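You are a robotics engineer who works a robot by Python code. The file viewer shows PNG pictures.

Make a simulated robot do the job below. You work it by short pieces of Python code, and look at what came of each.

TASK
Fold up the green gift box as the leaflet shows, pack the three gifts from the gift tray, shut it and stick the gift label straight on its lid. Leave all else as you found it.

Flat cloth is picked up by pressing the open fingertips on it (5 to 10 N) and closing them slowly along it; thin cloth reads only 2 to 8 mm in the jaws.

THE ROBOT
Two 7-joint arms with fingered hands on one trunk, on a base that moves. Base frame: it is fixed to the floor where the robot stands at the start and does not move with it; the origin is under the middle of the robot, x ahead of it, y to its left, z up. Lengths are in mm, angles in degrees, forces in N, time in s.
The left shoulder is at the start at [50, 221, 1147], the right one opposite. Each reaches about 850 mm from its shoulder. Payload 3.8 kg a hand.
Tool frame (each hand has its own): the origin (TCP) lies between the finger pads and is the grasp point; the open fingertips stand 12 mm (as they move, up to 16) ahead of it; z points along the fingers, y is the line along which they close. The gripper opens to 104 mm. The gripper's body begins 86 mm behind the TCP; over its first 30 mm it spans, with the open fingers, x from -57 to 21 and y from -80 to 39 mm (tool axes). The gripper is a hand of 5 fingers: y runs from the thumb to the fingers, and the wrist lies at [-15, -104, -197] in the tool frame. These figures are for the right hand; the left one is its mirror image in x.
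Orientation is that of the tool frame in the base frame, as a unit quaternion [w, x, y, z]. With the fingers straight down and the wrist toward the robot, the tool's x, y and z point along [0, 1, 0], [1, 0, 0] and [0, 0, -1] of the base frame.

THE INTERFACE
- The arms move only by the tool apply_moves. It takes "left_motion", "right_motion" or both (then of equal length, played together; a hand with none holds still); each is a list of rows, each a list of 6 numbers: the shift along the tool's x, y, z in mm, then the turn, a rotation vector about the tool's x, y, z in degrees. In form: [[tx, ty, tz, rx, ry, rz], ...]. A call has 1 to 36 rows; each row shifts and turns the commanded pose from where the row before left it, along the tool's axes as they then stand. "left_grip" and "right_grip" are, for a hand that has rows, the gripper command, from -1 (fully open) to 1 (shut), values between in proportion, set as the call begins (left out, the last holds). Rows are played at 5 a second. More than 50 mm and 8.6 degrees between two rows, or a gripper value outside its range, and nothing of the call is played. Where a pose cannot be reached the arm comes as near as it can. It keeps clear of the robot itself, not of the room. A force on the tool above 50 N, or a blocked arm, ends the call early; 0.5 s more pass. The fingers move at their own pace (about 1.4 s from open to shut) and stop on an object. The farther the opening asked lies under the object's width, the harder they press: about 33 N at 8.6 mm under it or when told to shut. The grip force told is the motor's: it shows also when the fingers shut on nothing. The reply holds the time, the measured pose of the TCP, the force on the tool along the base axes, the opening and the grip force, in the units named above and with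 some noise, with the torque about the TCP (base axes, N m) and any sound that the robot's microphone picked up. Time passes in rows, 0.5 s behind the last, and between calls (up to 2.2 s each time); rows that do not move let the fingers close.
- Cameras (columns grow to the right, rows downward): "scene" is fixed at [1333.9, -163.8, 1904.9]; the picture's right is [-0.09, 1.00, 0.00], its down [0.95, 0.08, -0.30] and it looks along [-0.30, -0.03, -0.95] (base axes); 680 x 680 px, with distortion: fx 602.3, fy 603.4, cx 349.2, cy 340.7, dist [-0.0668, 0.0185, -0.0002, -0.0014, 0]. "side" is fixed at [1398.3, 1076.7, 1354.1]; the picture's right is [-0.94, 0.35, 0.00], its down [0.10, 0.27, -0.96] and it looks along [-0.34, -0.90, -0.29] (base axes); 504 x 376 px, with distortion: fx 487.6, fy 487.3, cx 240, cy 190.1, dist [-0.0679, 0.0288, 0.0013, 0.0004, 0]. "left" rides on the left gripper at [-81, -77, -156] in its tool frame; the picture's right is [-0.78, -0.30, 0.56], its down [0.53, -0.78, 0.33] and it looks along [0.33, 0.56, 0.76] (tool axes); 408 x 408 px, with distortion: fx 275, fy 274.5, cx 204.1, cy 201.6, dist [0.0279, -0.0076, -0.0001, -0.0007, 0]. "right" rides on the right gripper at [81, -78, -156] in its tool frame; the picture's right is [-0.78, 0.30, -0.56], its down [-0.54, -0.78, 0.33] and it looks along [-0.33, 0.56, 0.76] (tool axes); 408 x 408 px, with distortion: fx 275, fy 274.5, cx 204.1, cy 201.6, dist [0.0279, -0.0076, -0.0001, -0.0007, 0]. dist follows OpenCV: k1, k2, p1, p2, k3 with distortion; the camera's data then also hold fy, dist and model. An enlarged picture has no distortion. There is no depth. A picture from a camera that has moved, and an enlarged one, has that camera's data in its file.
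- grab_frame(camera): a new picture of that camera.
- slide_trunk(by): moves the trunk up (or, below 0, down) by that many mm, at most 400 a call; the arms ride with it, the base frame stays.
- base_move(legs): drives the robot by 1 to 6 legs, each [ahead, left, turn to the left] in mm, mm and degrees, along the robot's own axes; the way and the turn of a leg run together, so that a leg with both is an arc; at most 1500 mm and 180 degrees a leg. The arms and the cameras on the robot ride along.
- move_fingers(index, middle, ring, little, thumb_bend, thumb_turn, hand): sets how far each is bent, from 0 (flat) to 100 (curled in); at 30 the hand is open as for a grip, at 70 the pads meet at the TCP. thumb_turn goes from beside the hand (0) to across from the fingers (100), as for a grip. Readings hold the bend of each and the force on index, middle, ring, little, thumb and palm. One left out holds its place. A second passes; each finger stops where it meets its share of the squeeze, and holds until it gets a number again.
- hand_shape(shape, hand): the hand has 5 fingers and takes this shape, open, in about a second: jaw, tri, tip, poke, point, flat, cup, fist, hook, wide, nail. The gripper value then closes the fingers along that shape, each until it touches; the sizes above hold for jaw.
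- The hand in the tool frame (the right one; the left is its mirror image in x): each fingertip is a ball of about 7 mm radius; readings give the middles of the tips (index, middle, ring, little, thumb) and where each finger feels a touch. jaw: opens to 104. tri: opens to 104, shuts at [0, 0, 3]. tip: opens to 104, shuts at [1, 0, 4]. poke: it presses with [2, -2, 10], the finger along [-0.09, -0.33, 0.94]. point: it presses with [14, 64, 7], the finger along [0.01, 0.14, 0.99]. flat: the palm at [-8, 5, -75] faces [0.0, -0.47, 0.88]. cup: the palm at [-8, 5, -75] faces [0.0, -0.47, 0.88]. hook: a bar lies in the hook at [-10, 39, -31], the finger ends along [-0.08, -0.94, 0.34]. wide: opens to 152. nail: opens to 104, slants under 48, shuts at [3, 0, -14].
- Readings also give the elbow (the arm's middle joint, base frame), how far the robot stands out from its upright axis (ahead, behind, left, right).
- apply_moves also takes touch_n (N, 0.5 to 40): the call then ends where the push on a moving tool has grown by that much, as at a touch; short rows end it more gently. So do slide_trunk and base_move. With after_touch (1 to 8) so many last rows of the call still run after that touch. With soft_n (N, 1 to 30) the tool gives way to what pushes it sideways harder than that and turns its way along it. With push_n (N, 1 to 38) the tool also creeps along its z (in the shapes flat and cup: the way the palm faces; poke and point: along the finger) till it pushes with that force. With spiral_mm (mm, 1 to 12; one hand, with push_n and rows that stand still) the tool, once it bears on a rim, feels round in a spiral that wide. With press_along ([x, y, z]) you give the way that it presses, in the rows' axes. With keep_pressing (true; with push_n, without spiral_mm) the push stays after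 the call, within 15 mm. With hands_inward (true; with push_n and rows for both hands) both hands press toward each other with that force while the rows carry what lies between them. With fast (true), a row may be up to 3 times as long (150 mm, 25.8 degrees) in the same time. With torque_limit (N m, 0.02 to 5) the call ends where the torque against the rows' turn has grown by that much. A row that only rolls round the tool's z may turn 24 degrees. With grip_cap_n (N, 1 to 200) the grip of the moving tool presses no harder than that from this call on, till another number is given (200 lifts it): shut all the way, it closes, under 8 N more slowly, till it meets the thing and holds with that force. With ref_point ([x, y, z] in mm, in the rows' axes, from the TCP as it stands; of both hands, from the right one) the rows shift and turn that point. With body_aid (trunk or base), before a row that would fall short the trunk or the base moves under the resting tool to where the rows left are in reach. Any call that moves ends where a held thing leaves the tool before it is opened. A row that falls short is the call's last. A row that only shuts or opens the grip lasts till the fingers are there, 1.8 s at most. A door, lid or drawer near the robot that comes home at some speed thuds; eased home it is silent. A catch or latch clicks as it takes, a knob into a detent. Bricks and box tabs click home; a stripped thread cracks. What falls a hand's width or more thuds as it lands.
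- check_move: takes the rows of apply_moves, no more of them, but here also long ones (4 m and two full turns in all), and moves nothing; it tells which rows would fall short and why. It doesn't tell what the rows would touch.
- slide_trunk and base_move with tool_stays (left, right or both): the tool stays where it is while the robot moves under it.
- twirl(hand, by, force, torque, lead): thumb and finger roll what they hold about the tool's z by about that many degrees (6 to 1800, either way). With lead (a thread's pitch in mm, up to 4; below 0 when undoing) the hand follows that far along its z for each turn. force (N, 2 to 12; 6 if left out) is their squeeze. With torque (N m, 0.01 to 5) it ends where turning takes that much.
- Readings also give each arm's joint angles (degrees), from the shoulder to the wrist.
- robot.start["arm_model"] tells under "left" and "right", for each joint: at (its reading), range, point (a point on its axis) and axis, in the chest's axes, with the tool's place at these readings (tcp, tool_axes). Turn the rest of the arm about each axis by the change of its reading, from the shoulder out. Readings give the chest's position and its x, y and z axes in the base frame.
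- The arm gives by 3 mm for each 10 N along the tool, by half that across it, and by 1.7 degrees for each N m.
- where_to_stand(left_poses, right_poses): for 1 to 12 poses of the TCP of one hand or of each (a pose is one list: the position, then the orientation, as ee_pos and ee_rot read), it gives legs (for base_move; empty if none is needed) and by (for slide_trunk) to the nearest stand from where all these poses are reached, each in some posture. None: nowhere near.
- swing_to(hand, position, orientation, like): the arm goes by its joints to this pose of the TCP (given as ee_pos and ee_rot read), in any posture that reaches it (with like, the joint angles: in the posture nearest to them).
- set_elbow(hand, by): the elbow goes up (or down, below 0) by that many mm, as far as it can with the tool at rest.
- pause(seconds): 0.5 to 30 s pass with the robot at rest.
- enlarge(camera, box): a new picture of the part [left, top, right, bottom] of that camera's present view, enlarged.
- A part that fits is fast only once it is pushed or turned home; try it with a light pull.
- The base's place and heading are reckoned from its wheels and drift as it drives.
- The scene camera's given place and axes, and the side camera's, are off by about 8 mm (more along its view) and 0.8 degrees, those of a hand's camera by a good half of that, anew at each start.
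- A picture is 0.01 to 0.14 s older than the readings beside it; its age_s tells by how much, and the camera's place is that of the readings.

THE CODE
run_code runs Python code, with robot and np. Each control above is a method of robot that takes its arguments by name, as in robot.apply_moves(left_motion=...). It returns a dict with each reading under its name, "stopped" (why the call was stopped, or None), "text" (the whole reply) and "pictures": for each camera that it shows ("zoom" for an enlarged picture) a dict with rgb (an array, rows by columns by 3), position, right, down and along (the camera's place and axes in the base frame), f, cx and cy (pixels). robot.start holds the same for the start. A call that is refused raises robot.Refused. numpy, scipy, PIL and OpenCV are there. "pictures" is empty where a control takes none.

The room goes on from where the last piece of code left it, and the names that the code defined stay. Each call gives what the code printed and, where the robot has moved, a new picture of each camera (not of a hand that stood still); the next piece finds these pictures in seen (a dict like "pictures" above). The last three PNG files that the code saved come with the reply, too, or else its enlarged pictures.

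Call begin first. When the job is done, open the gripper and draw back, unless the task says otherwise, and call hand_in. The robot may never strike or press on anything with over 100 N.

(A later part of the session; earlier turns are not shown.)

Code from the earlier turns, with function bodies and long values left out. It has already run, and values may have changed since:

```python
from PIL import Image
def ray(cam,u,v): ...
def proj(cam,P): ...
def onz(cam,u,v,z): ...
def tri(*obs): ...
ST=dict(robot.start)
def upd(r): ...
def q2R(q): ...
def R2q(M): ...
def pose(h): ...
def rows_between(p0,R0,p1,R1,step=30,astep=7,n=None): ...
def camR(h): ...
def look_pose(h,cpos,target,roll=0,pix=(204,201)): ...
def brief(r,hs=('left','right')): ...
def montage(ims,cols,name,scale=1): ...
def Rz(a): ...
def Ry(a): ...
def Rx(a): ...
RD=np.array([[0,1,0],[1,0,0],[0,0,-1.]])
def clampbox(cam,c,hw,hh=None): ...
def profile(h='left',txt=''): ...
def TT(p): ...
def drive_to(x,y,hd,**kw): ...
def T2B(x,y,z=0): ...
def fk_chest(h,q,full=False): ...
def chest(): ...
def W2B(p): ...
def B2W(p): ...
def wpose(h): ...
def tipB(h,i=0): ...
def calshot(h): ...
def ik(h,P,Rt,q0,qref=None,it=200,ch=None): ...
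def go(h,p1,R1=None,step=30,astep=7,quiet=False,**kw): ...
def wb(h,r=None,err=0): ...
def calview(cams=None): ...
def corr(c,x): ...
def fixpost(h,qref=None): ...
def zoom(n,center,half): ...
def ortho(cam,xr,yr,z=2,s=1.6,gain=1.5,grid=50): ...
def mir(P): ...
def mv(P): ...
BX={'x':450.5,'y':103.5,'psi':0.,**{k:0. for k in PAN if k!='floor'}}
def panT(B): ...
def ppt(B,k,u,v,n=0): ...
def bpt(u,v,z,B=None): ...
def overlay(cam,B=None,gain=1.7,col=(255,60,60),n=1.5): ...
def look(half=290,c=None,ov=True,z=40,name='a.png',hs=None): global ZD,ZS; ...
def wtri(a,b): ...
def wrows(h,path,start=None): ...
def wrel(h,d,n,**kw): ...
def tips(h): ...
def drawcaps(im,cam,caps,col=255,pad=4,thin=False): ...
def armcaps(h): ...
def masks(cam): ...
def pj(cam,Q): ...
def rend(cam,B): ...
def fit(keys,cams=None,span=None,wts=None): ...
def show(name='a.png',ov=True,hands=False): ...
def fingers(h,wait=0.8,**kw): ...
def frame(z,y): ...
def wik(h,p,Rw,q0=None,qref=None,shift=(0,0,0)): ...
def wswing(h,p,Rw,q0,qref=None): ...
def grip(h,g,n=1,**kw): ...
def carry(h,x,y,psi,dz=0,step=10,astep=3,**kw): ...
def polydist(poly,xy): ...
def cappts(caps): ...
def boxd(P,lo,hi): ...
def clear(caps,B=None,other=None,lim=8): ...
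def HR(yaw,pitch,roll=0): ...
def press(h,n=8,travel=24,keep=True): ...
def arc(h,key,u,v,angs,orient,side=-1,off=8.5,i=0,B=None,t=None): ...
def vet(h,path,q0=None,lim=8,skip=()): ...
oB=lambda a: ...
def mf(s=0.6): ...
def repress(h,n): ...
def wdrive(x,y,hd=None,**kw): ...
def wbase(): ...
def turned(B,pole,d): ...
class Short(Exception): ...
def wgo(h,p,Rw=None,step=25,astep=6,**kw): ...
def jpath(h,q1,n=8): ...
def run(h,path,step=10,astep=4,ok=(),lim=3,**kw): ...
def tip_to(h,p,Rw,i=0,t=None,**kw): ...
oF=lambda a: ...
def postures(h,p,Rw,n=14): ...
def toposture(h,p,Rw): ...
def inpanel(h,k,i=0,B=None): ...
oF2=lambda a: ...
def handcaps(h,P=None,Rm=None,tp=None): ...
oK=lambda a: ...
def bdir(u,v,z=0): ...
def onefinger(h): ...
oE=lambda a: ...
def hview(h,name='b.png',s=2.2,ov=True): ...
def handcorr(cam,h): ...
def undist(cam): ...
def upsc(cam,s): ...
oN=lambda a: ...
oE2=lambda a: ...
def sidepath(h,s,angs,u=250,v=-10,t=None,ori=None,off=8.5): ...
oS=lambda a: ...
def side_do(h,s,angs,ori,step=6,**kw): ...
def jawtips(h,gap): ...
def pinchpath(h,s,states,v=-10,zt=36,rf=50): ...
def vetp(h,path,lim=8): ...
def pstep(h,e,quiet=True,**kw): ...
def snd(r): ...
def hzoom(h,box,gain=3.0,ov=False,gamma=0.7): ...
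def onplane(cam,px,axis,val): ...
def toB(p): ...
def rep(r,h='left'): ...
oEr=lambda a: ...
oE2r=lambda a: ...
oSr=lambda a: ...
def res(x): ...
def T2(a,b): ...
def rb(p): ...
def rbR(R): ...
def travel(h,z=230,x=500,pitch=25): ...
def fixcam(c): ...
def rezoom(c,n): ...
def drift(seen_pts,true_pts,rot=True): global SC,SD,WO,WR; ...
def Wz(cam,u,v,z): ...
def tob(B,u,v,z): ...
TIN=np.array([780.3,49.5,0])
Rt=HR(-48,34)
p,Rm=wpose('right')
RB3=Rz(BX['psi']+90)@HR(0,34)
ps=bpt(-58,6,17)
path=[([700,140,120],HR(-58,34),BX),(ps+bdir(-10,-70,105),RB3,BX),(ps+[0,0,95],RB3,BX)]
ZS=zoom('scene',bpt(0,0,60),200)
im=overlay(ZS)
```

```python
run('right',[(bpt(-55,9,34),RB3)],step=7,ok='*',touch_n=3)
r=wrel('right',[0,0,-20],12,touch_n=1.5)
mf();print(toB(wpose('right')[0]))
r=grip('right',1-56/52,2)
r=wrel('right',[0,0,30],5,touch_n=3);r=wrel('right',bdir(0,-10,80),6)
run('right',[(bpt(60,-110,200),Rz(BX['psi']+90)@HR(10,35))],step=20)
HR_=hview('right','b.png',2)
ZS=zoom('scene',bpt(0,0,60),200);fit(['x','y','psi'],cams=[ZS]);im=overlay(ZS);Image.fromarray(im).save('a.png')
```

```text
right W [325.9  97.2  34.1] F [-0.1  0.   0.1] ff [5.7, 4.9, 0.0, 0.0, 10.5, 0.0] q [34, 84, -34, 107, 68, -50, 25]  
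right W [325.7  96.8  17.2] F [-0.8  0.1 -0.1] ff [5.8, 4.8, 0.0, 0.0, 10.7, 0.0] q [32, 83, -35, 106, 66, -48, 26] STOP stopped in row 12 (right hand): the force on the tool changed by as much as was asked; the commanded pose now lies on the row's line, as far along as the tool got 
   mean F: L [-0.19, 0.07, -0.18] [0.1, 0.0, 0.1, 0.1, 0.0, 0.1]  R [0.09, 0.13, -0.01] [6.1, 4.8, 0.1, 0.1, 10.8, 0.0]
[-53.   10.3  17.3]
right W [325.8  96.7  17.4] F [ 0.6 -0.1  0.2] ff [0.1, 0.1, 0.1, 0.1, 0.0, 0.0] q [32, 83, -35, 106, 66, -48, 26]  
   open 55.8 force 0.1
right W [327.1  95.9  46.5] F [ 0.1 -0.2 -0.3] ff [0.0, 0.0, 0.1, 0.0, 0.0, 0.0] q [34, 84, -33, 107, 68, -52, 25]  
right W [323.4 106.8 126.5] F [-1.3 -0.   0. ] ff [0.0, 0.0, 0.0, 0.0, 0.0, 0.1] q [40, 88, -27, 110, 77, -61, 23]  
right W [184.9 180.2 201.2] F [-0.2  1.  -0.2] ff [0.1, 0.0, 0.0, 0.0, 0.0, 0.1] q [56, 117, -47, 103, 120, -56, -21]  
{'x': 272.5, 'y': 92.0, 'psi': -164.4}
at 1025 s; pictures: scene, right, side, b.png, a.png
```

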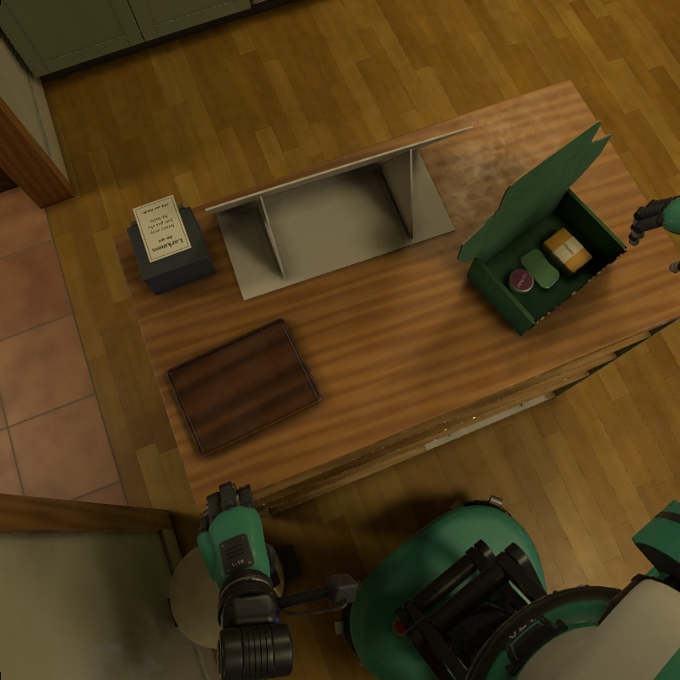

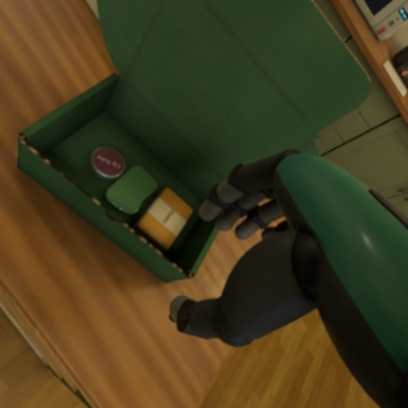

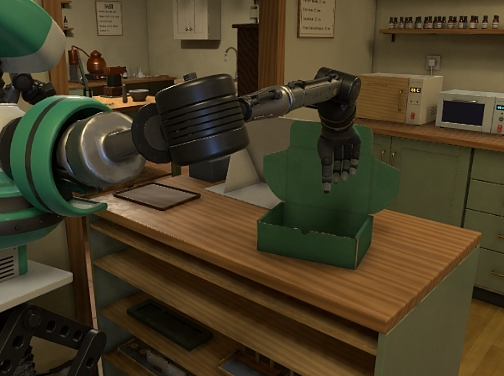

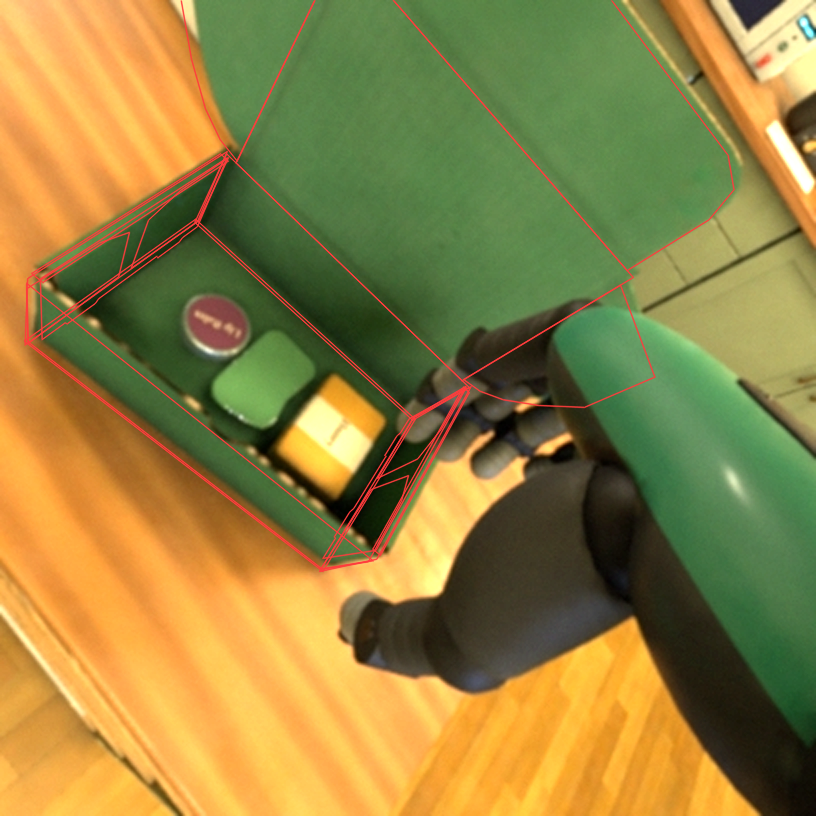

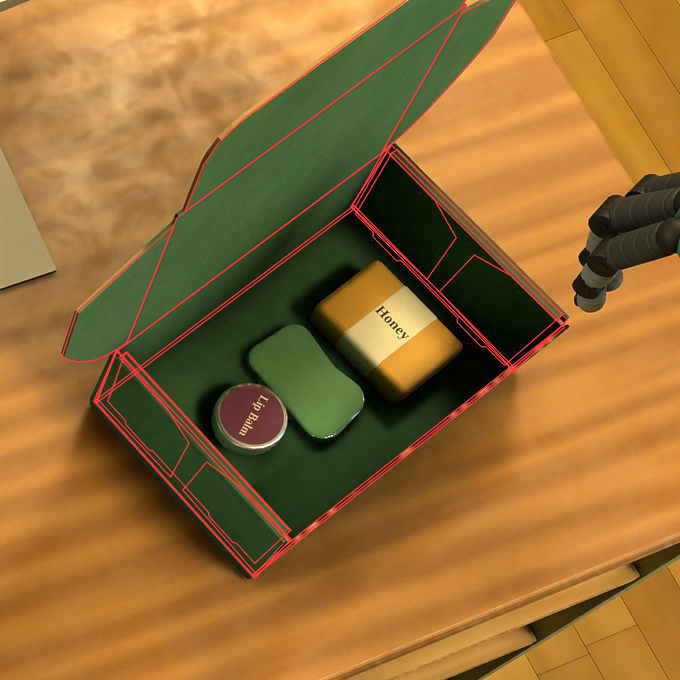

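```python
r=upd(robot.set_elbow(hand='right',by=-150));wb('right');print(B2W(ST['right_elbow']))
run('right',[([330,215,215],HR(-62,32)),([560,200,215],HR(-65,32))],step=20)
wdrive(400,720,-60);wdrive(185,705)
print(B2W(ST['right_elbow']),B2W(ST['left_elbow']),wpose('right')[0],wpose('left')[0])
grip('right',1-44/52,grip_cap_n=25)
RG=Rz(BX['psi']+90)@RD;pg=bpt(-30,-77.5,52)
B2=dict(BX,x=140,y=20,psi=-100)
vet('right',[(pg+[0,0,60],RG,BX),(pg,RG,BX),(tob(B2,-30,-77.5,52),Rz(-10)@RD,B2)])
run('right',[(pg+[0,0,75],RG)],step=15)
HR_=hview('right','b.png',2)
```

```text
right W [185.2 180.5 201.1] F [-0.1 -0.4 -0.4] ff [0.0, 0.1, 0.1, 0.0, 0.0, 0.0] q [149, 108, -113, 103, 90, -85, -13]  
[ 99.2 551.1 236.2]
right W [559.6 200.  214.8] F [-0.1 -0.  -0.5] ff [0.1, 0.0, 0.1, 0.1, 0.1, 0.0] q [142, 60, -117, 125, 82, -65, 58]  
[[-69.94920038235213, -172.93432092353092, 0.0], [0.0, 0.0, 14.743357608381075]] None [1488.5, 338.3, -122.2] [540.0, 356.0, 458.0, 533.0]
base W [400.8 721.  -60.2]
[[-93.19036882427137, -195.31265870888484, 0.0]] None [1371.2, 517.3, -121.9] [539.0, 342.0, 457.0, 533.0]
base W [187.7 701.7 -59.9]
[-124.7  321.3  396.6] [625.1 710.5 106.1] [285.2 215.8 214.9] [570.4 429.7 199.8]
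right W [286.6 215.8 213.2] F [-0.2  0.   1.2] ff [0.0, 0.0, 0.0, 0.1, 0.1, 0.0] q [142, 60, -117, 125, 82, -65, 58]  
   open 40.4 force 0.1
0 [280.6 174.7 112. ] [54, 42, -38, 121, 34, -106, 58]  {}
1 [280.6 174.7  52. ] [45, 42, -39, 121, 27, -99, 59]  {}
2 [68.9 63.  52. ] [27, 61, -2, 87, 89, -83, -49]  {}
right W [281.7 175.2 128.7] F [0.2 0.7 0.2] ff [0.0, 0.0, 0.0, 0.0, 0.0, 0.0] q [133, 52, -123, 120, 69, -71, 86]
at 1041 s; pictures: scene, right, left, side, b.png
```

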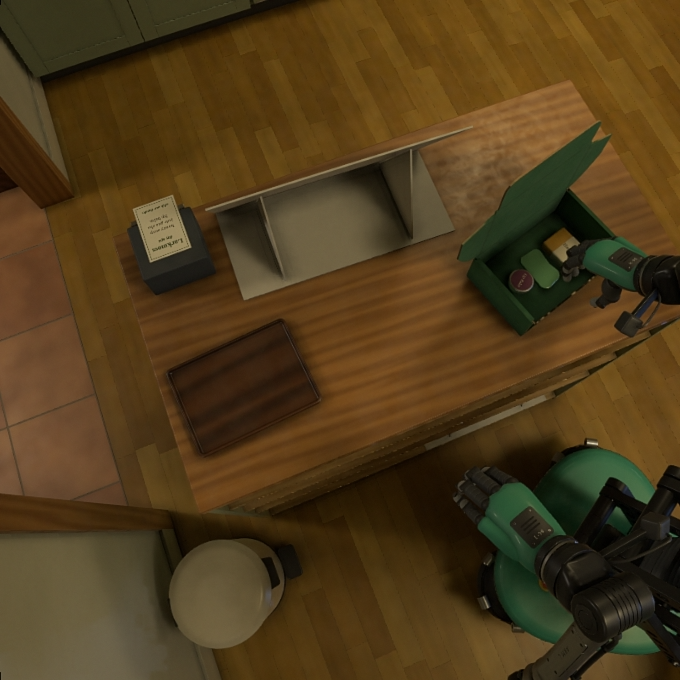

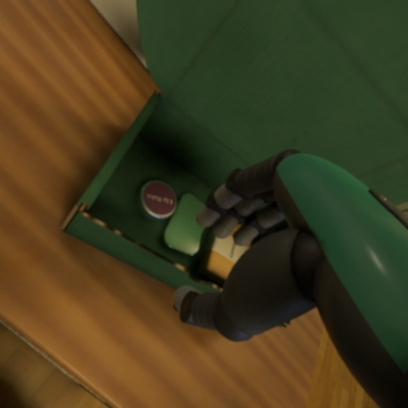

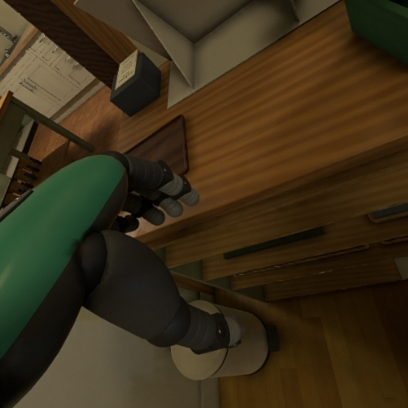

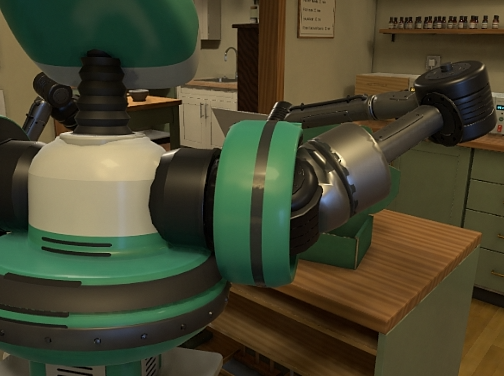

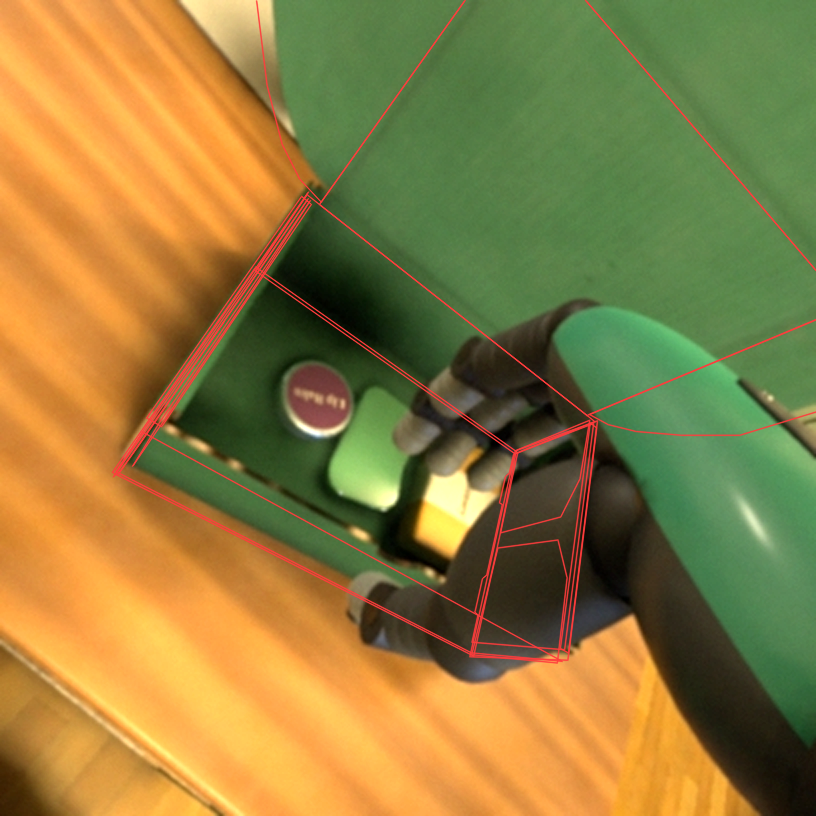

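```python
drift([bdir(4,9,0)],[[0,0,0]],rot=0)
r=upd(robot.set_elbow(hand='right',by=-200));wb('right');print(B2W(ST['right_elbow']))
RG=Rz(BX['psi']+90)@RD;pg=bpt(-30,-77.5,50)
run('right',[(pg+[0,0,55],RG)],step=15)
run('right',[(pg,RG)],step=8,touch_n=4)
grip('right',0.7,grip_cap_n=25);grip('right',1,2)
carry('right',215,60,-132,ok='*',step=7,astep=2);print(B2W(ST['right_elbow']))
ZS=zoom('scene',bpt(0,0,90),260);fit(['x','y','psi'],cams=[ZS]);Image.fromarray(overlay(ZS)).save('a.png')
```

```text
shift [-1.4 -9.7] turn 0.00 left over [[0.0, 0.0]]
right W [282.5 183.7 129.1] F [-0.7 -0.3  0.1] ff [0.0, 0.1, 0.0, 0.0, 0.0, 0.0] q [66, 48, -49, 120, 43, -102, 65]  
[-60.4 294.8 194.3]
right W [279.4 174.2 105.9] F [ 0.3 -0.1 -0.1] ff [0.1, 0.0, 0.0, 0.0, 0.0, 0.0] q [63, 50, -50, 120, 41, -98, 65]  
right W [281.8 175.8  47.2] F [ 0.3 -0.4  0.3] ff [0.0, 0.0, 0.0, 0.0, 0.0, 0.0] q [57, 50, -53, 119, 36, -92, 67]  
right W [281.9 175.9  47.6] F [-1.  -0.2  0.9] ff [0.0, 0.1, 0.1, 0.0, 0.1, 0.0] q [57, 50, -53, 119, 36, -92, 67]  
   open 15.4 force 0.1
right W [281.7 176.3  46. ] F [-0.4  0.2  0.1] ff [12.3, 6.4, 2.5, 0.8, 22.0, 0.0] q [57, 51, -52, 119, 36, -91, 67]  
   open 0.4 force 24.9
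right W [176.7 134.9  48. ] F [-1.   0.2  0.2] ff [19.7, 4.3, 1.3, 0.0, 25.4, 0.1] q [47, 79, -44, 117, 70, -56, 19]  
[-193.   364.   244.5]
{'x': 206.5, 'y': 60.0, 'psi': -140.0}
at 1054 s; pictures: scene, right, side, a.png
```

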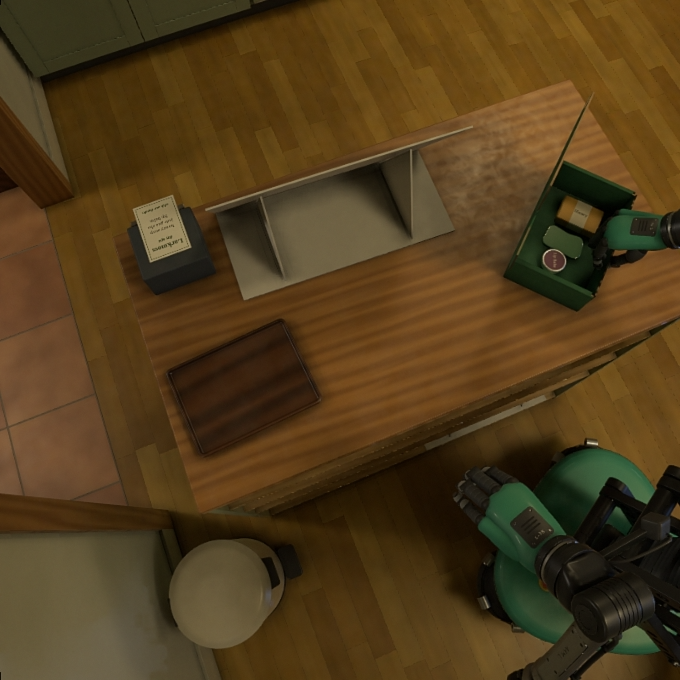

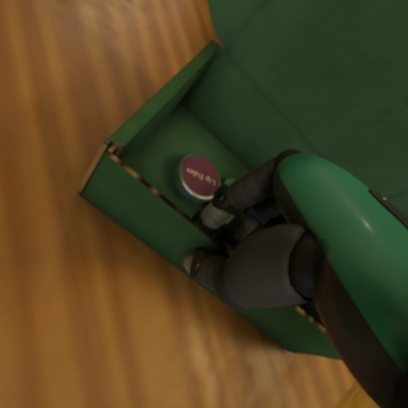

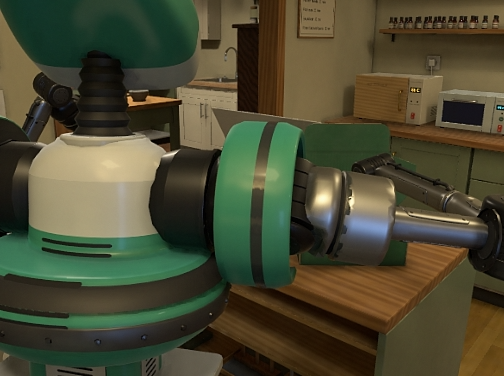

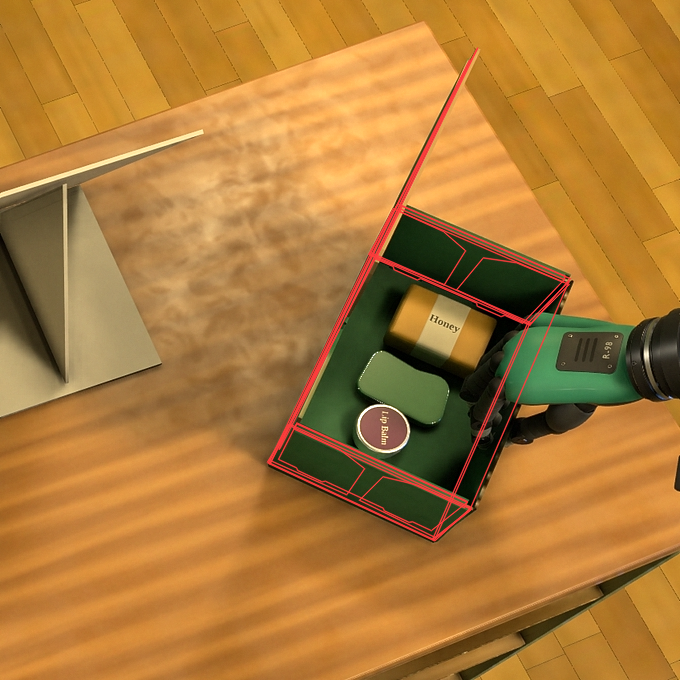

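```python
carry('right',135,12,-104,ok='*',step=7,astep=2);print(B2W(ST['right_elbow']))
r=wrel('right',bdir(0,5,0),3)
grip('right',1-40/52,2)
wrel('right',[0,0,90],5)
ZS=zoom('scene',bpt(0,0,90),260);fit(['x','y','psi','front'],cams=[ZS]);Image.fromarray(overlay(ZS)).save('a.png')
HR_=hview('right','b.png',2)
```

```text
right W [68.6 54.7 46.9] F [1.4 1.5 3.1] ff [16.1, 5.8, 2.1, 0.0, 23.1, 0.1] q [52, 73, -40, 79, 109, -72, -58]  
[-175.2  346.3  231.7]
right W [73.5 53.  47.4] F [-0.9  0.5  0.9] ff [15.3, 5.2, 1.6, 0.0, 23.1, 0.1] q [52, 73, -40, 78, 108, -73, -58]  
right W [73.8 52.7 47. ] F [ 0.3 -0.5  0.2] ff [0.1, 0.0, 0.0, 0.0, 0.0, 0.0] q [52, 72, -40, 78, 108, -73, -58]  
   open 40.7 force 0.1
right W [ 71.8  53.3 136.8] F [-0.3 -0.8 -0.7] ff [0.1, 0.1, 0.0, 0.0, 0.0, 0.0] q [62, 72, -37, 78, 105, -84, -51]  
{'x': 140.0, 'y': 10.0, 'psi': -103.2, 'front': 87.5}
at 1062 s; pictures: scene, right, side, a.png, b.png
```

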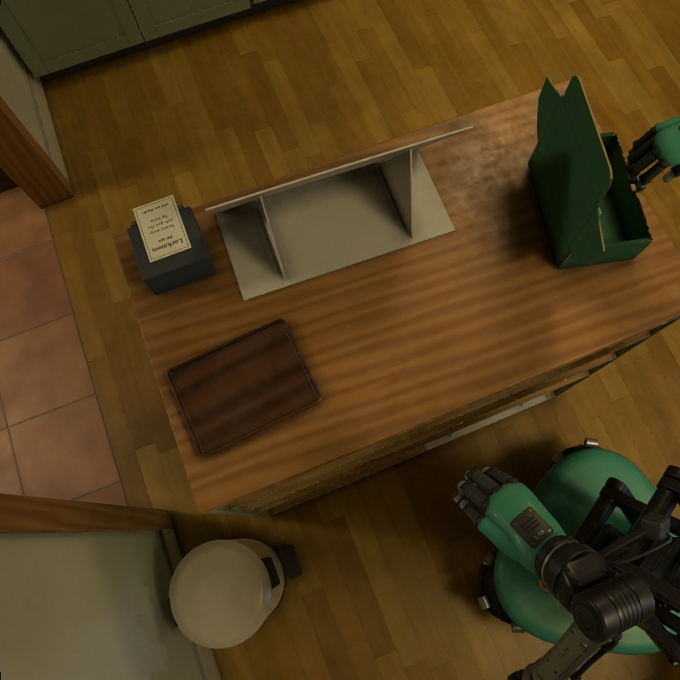

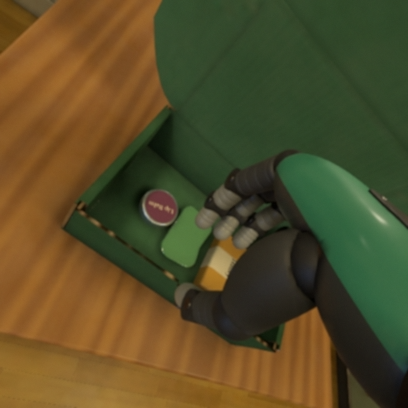

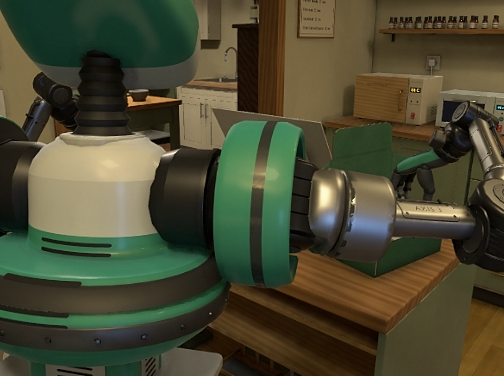

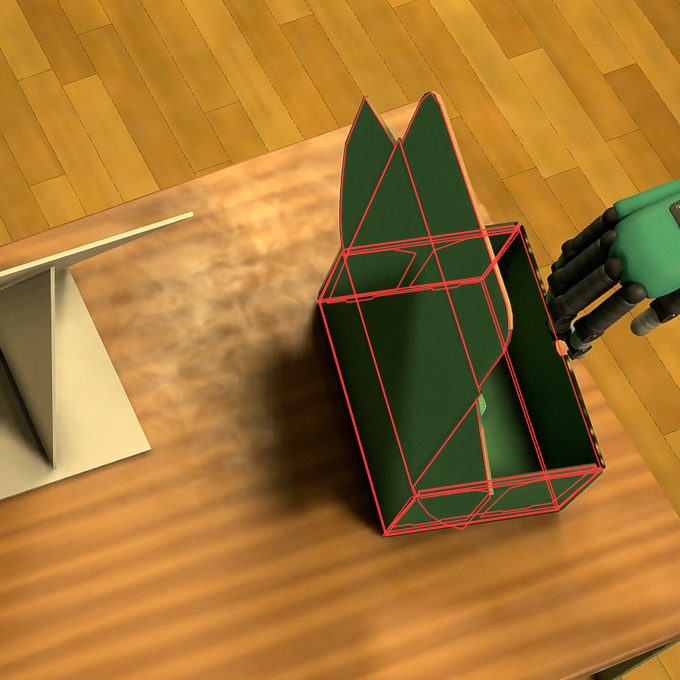

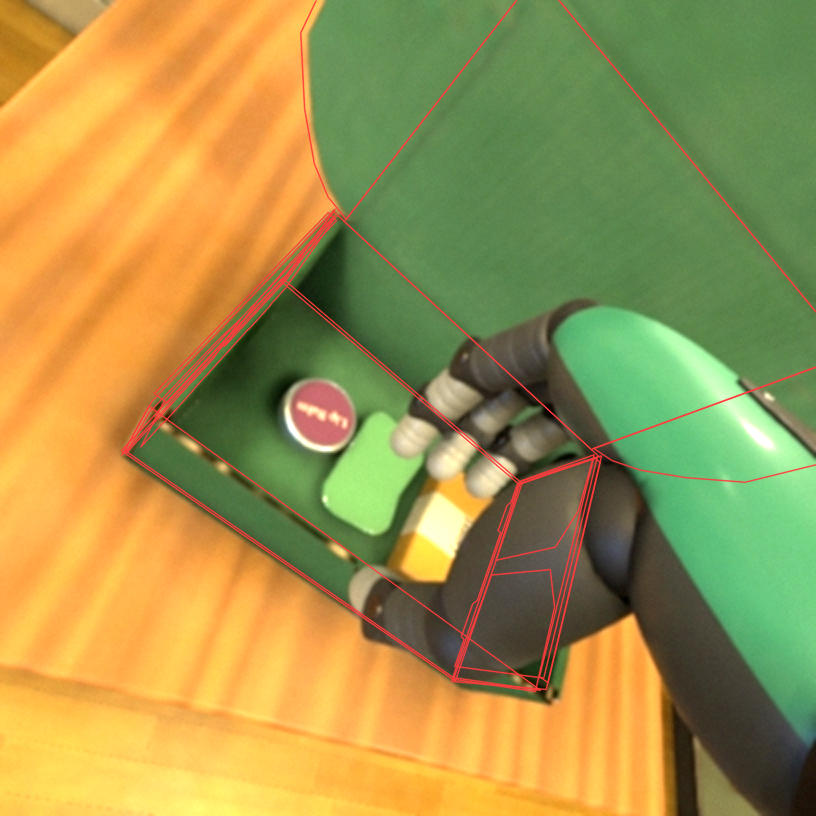

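```python
wgo('right',[20,110,200],HR(-25,30))
wdrive(100,672);wdrive(-230,668)
print(wpose('right')[0],wpose('left')[0])
wdrive(-480,560);
wgo('right',rb([500,-190,220]),rbR(HR(10,28)),ok='*')
wdrive(-620,330);wdrive(-620,200,-13)
print(wpose('right')[0],wpose('left')[0],ST['right_joint angles'],ST['left_joint angles'])
look(260,c=bpt(0,0,90));fit(['x','y','psi','back','front']);show(hands=True)
a=hview('left','b.png',2);b=hview('right','c.png',2)
```

```text
right W [ 21.8 112.5 201.7] F [ 0.  -0.4 -0.9] ff [0.0, 0.0, 0.0, 0.0, 0.1, 0.0] q [57, 103, -40, 101, 124, -64, -36]  
[[-10.589529764125231, -97.14120708681621, 0.0]] None [1295.4, 578.9, -121.6] [503.0, 351.0, 459.0, 577.0]
base W [ 99.1 673.5 -59.6]
[[-161.60833717464558, -286.74817386958733, 0.0]] None [1133.3, 867.7, -122.4] [503.0, 367.0, 458.0, 578.0]
base W [-232.   666.2  -60.4]
[-399.4   64.6  199.6] [154.5 391.3 198.9]
[[-29.97971656659935, -268.1060530671888, 0.0]] None [918.8, 1032.5, -122.0] [503.0, 376.0, 458.0, 579.0]
base W [-478.3  554.3  -60. ]
right W [-391.2   28.2  219.8] F [ 0.3  0.8 -0.3] ff [0.1, 0.0, 0.0, 0.0, 0.0, 0.0] q [69, 55, -38, 122, 60, -91, 40]  
[[123.5938852676456, -235.15933992133853, 0.0]] None [654.1, 1052.5, -122.0] [565.0, 361.0, 461.0, 533.0]
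base W [-620.4  330.1  -60. ]
[[112.92830968679769, -64.63701119682273, 0.0], [0.0, 0.0, 47.043357608381086]] None [542.5, 993.8, -75.4] [564.0, 359.0, 461.0, 534.0]
base W [-621.   204.   -13.4]
[-178.5  -96.6  218.5] [-157.5  295.4  199.7] [69.2, 56.7, -36.5, 125.7, 60.5, -92.2, 42.3] [41.9, 34.8, -3.6, 139.2, 49.6, -115.7, 26.2]
{'x': 140.0, 'y': 10.0, 'psi': -103.2, 'back': 88.0, 'front': 87.5}
at 1080 s; pictures: scene, right, left, side, a.png, b.png, c.png
```

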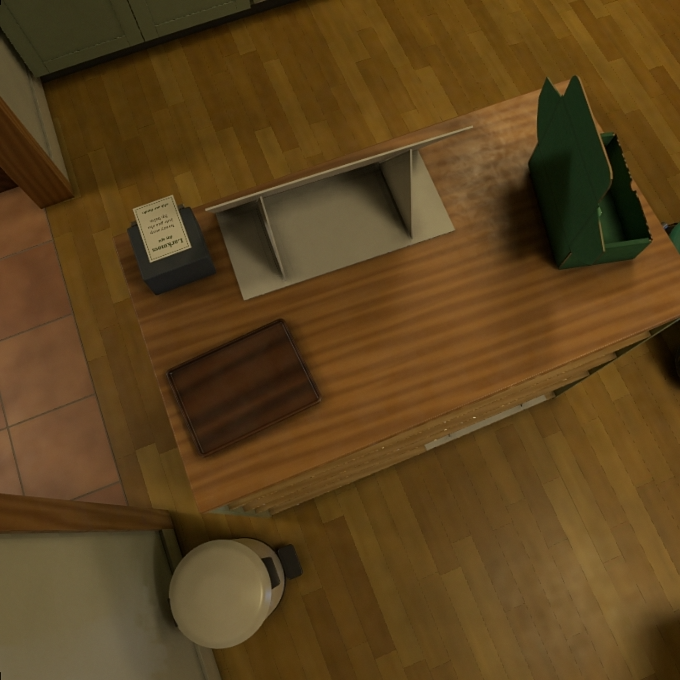

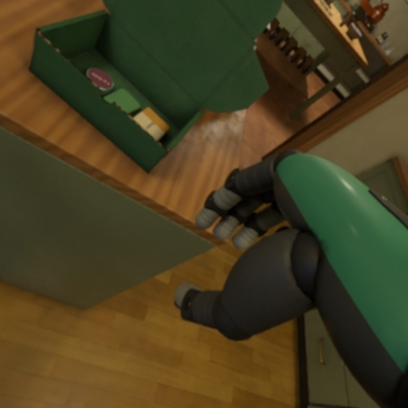

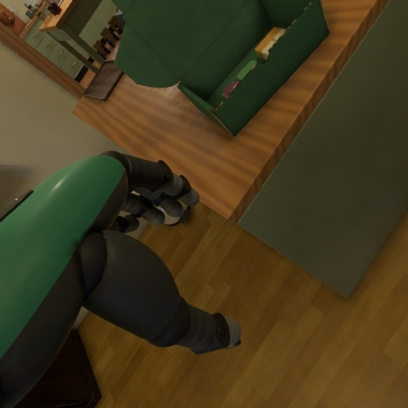

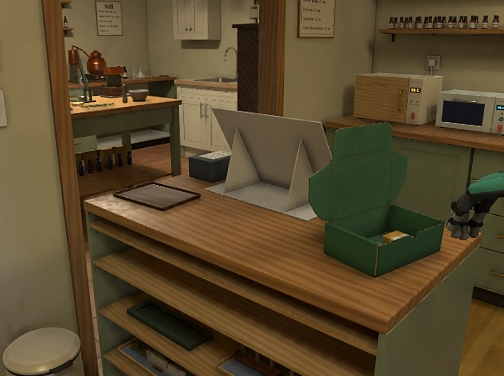

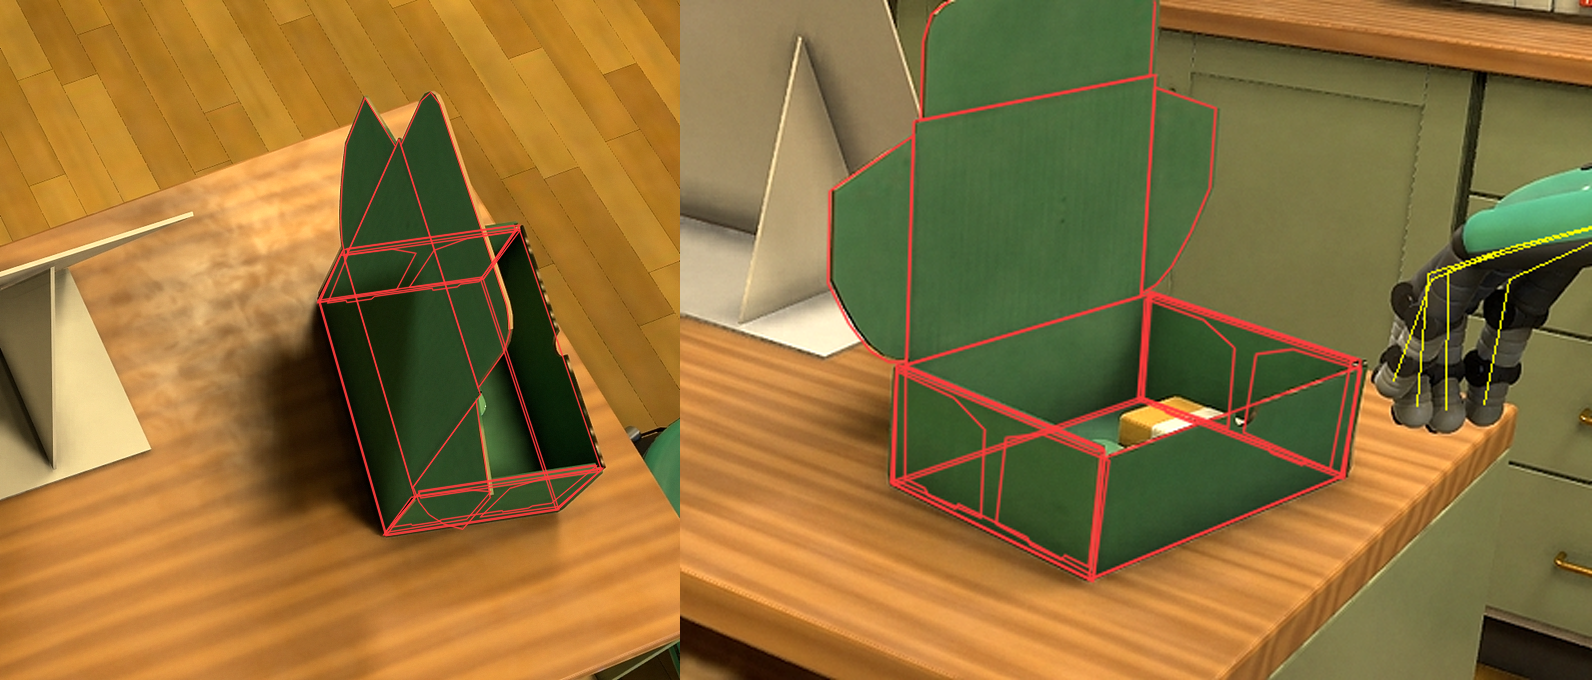

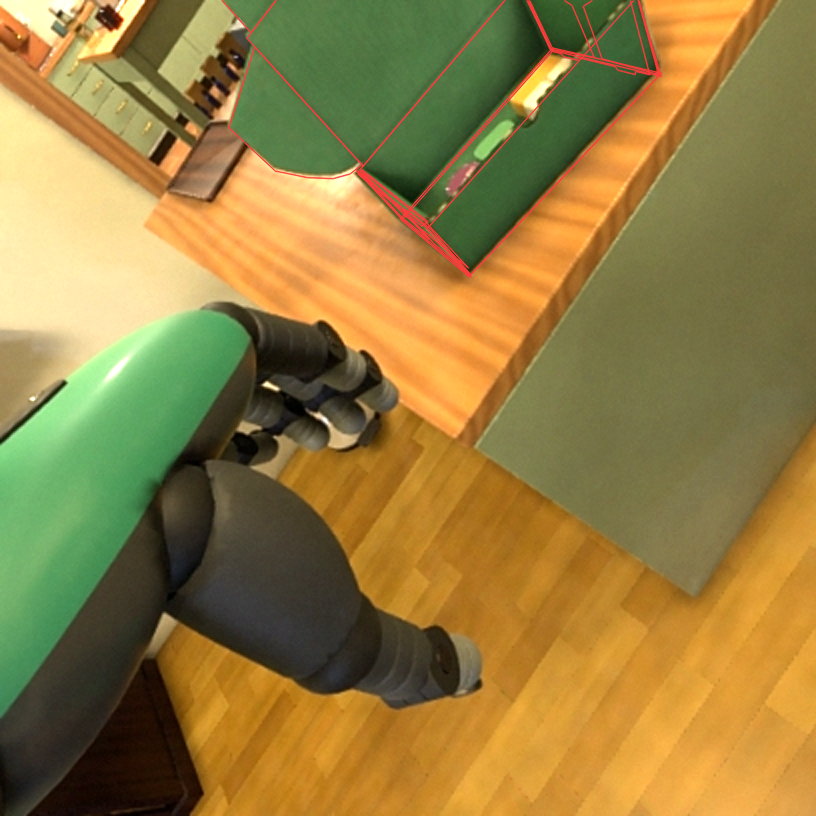

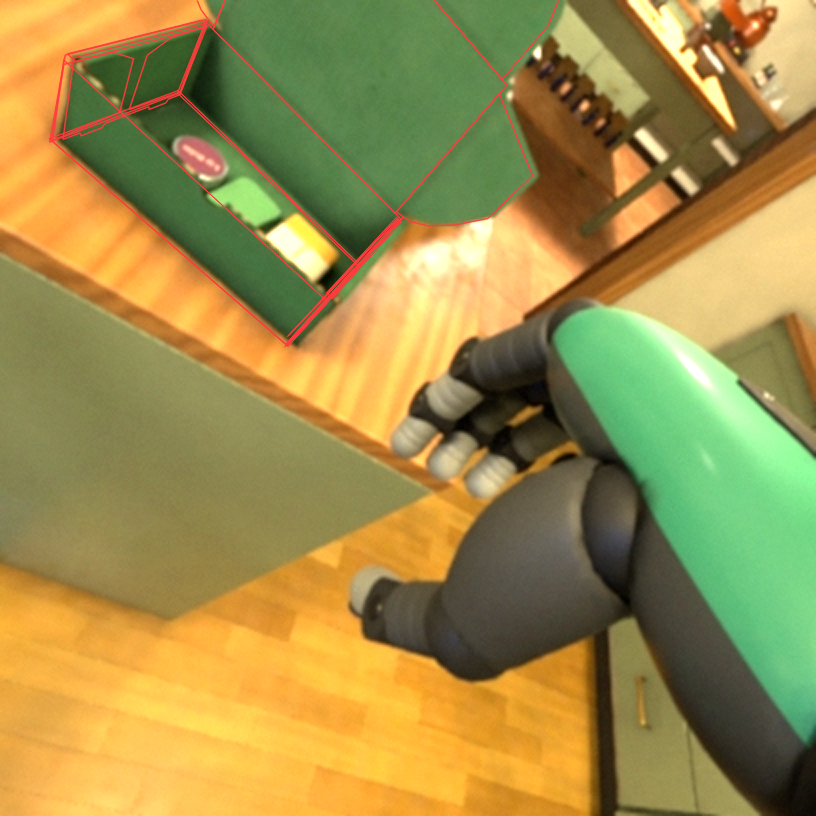

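```python
wgo('left',rb([480,230,240]),rbR(HR(-15,28)),ok='*');wgo('right',rb([480,-230,240]),rbR(HR(15,28)),ok='*')
r=upd(robot.slide_trunk(by=120));print(r['stopped'],B2W(r['chest position']),wbase(),r['trunk travel left (down, up)'])
st=bpt(0,-565,0);wdrive(st[0],st[1],BX['psi']+90)
print(toB(B2W(ST['chest position'])),toB(wpose('left')[0]),toB(wpose('right')[0]))
def BR(R): return Rz(BX['psi']+90)@R
def bframe(z,y): return frame(bdir(*z),bdir(*y))
RA=BR(RD);pa=bpt(30,81,250)
print('A');vet('left',[(pa+[0,0,70],RA,BX),(pa,RA,BX)])
def wingpath(h,angs,d=48,s=100,t=None,yaw=(0,0),off=8.5):
    sg=1 if h=='right' else -1;key='wr' if sg>0 else 'wl'
    return arc(h,key,sg*(105.3+d),148+s,angs,lambda a:Rz(90)@Rz(-sg*np.interp(a,[0,105],yaw))@frame([0,sg,0],[1,0,0]),t=t,off=off)
TJ=np.array([6,59,3.])
print('B');vet('right',wingpath('right',[-10,0,30,60,90,108],t=TJ,yaw=(0,15)))
```

```text
left W [-103.8  316.9  236.7] F [-0.5 -0.4  0.1] ff [0.0, 0.1, 0.0, 0.0, 0.0, 0.0] q [51, 46, -7, 127, 59, -105, 24]  
right W [-208.1 -132.3  238.5] F [ 0.4 -0.5  0.7] ff [0.0, 0.0, 0.0, 0.1, 0.0, 0.0] q [65, 67, -28, 127, 72, -87, 33]  
None [-624.9  201.9  417. ] [-621.   204.   -13.5] [-365.0, 92.0]
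[[220.33205719108048, -13.790783226231232, 0.0], [0.0, 0.0, 0.34335760838109763]] None [588.5, 780.9, -75.0] [548.0, 387.0, 510.0, 537.0]
base W [-411.5  144.5  -13. ]
[   2.3 -594.   413.6] [-234.7  -96.9  356.8] [226.1 -91.7 357.6]
A
0 [212.  -37.7 320. ] [85, -5, -51, 48, 33, -85, 39]  {}
1 [212.  -37.7 250. ] [77, -2, -53, 52, 29, -81, 41]  {}
B
0 [ 142.1 -148.8  168.3] [30, 14, 3, 60, 101, -62, 1]  {'f1d-wr': 2, 'f2d-wr': 7, 'f0d-wr': 7}
1 [ 133.6 -149.   168.6] [28, 15, 3, 63, 101, -62, 2]  {'f1d-wr': 1, 'f2d-wr': 5, 'f0d-wr': 5}
2 [ 110.6 -136.9  169.5] [18, 15, 3, 77, 99, -55, 7]  {'f1d-wr': -1, 'f2d-wr': 2, 'f0d-wr': 2}
3 [  95.  -113.8  170.2] [11, 14, 2, 88, 96, -47, 11]  {'f1d-wr': 1, 'f2d-wr': 3, 'f0d-wr': 2}
4 [ 91.4 -85.  170.6] [6, 13, -2, 95, 91, -37, 15]  {'f1d-wr': 6, 'f2d-wr': 7, 'f0d-wr': 6}
5 [ 95.5 -68.1 170.6] [5, 14, -6, 97, 88, -31, 18]  {}
at 1088 s; pictures: scene, right, left, side
```

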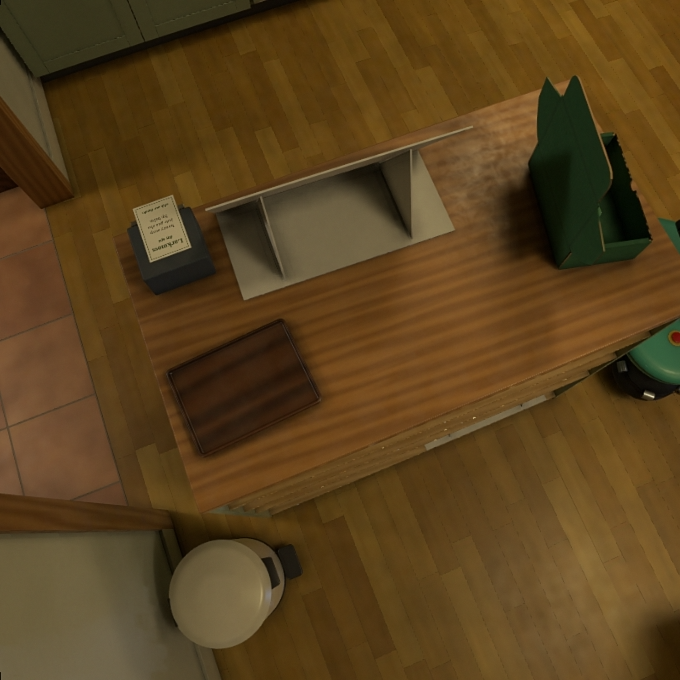

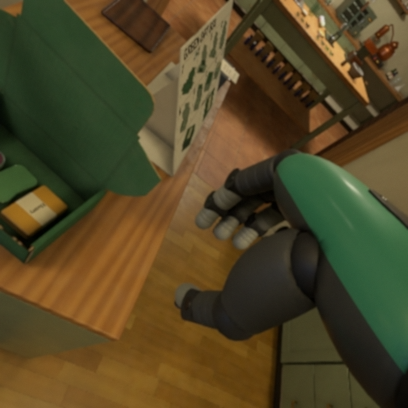

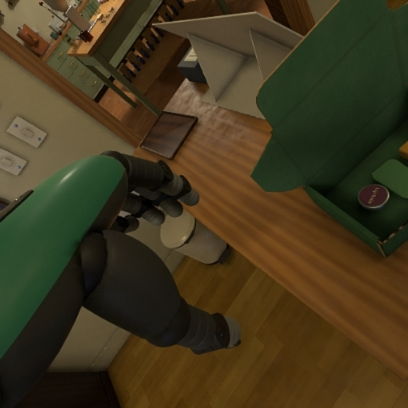

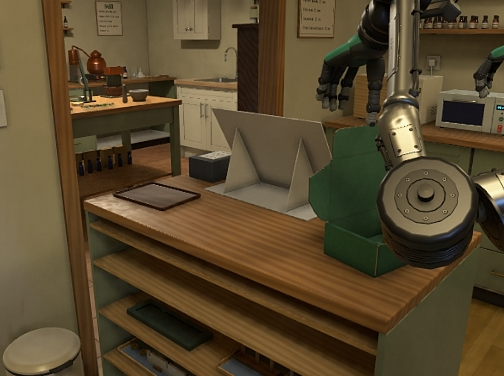

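```python
upd(robot.hand_shape(shape='jaw',hand='right'));grip('right',-1,grip_cap_n=200)
PW=wingpath('right',[-14],t=TJ)
p0,R0,_=PW[0]
run('right',[(p0+bdir(70,-30,60),R0),(p0+bdir(50,0,0),R0)],step=20,astep=6)
print(B2W(ST['right_elbow']))
HR_=hview('right','b.png',2)
u=proj(HR_,W2B(bpt(110,72,78)))[0]/2;print(u)
bx=[int(u[0]-34),int(u[1]-34),int(u[0]+34),int(u[1]+34)]
a,ca=hzoom('right',bx,gain=3);b,_=hzoom('right',bx,gain=3,ov=True);montage([a,b],2,'a.png',1.9)
```

```text
right W [   0.6 -191.   359.7] F [-0.8  0.1  0.1] ff [0.0, 0.0, 0.0, 0.0, 0.1, 0.1] q [57, 56, -26, 118, 64, -91, 27]  
   open 101.8 force 0.1
right W [ 134.4 -195.6  167.4] F [-0.9 -0.1  0.3] ff [0.0, 0.1, 0.1, 0.0, 0.1, 0.0] q [34, 21, -1, 53, 110, -64, -4]  
[-305.4 -219.9  197.4]
[225.9 282.7]
at 1095 s; pictures: scene, right, side, b.png, a.png
```

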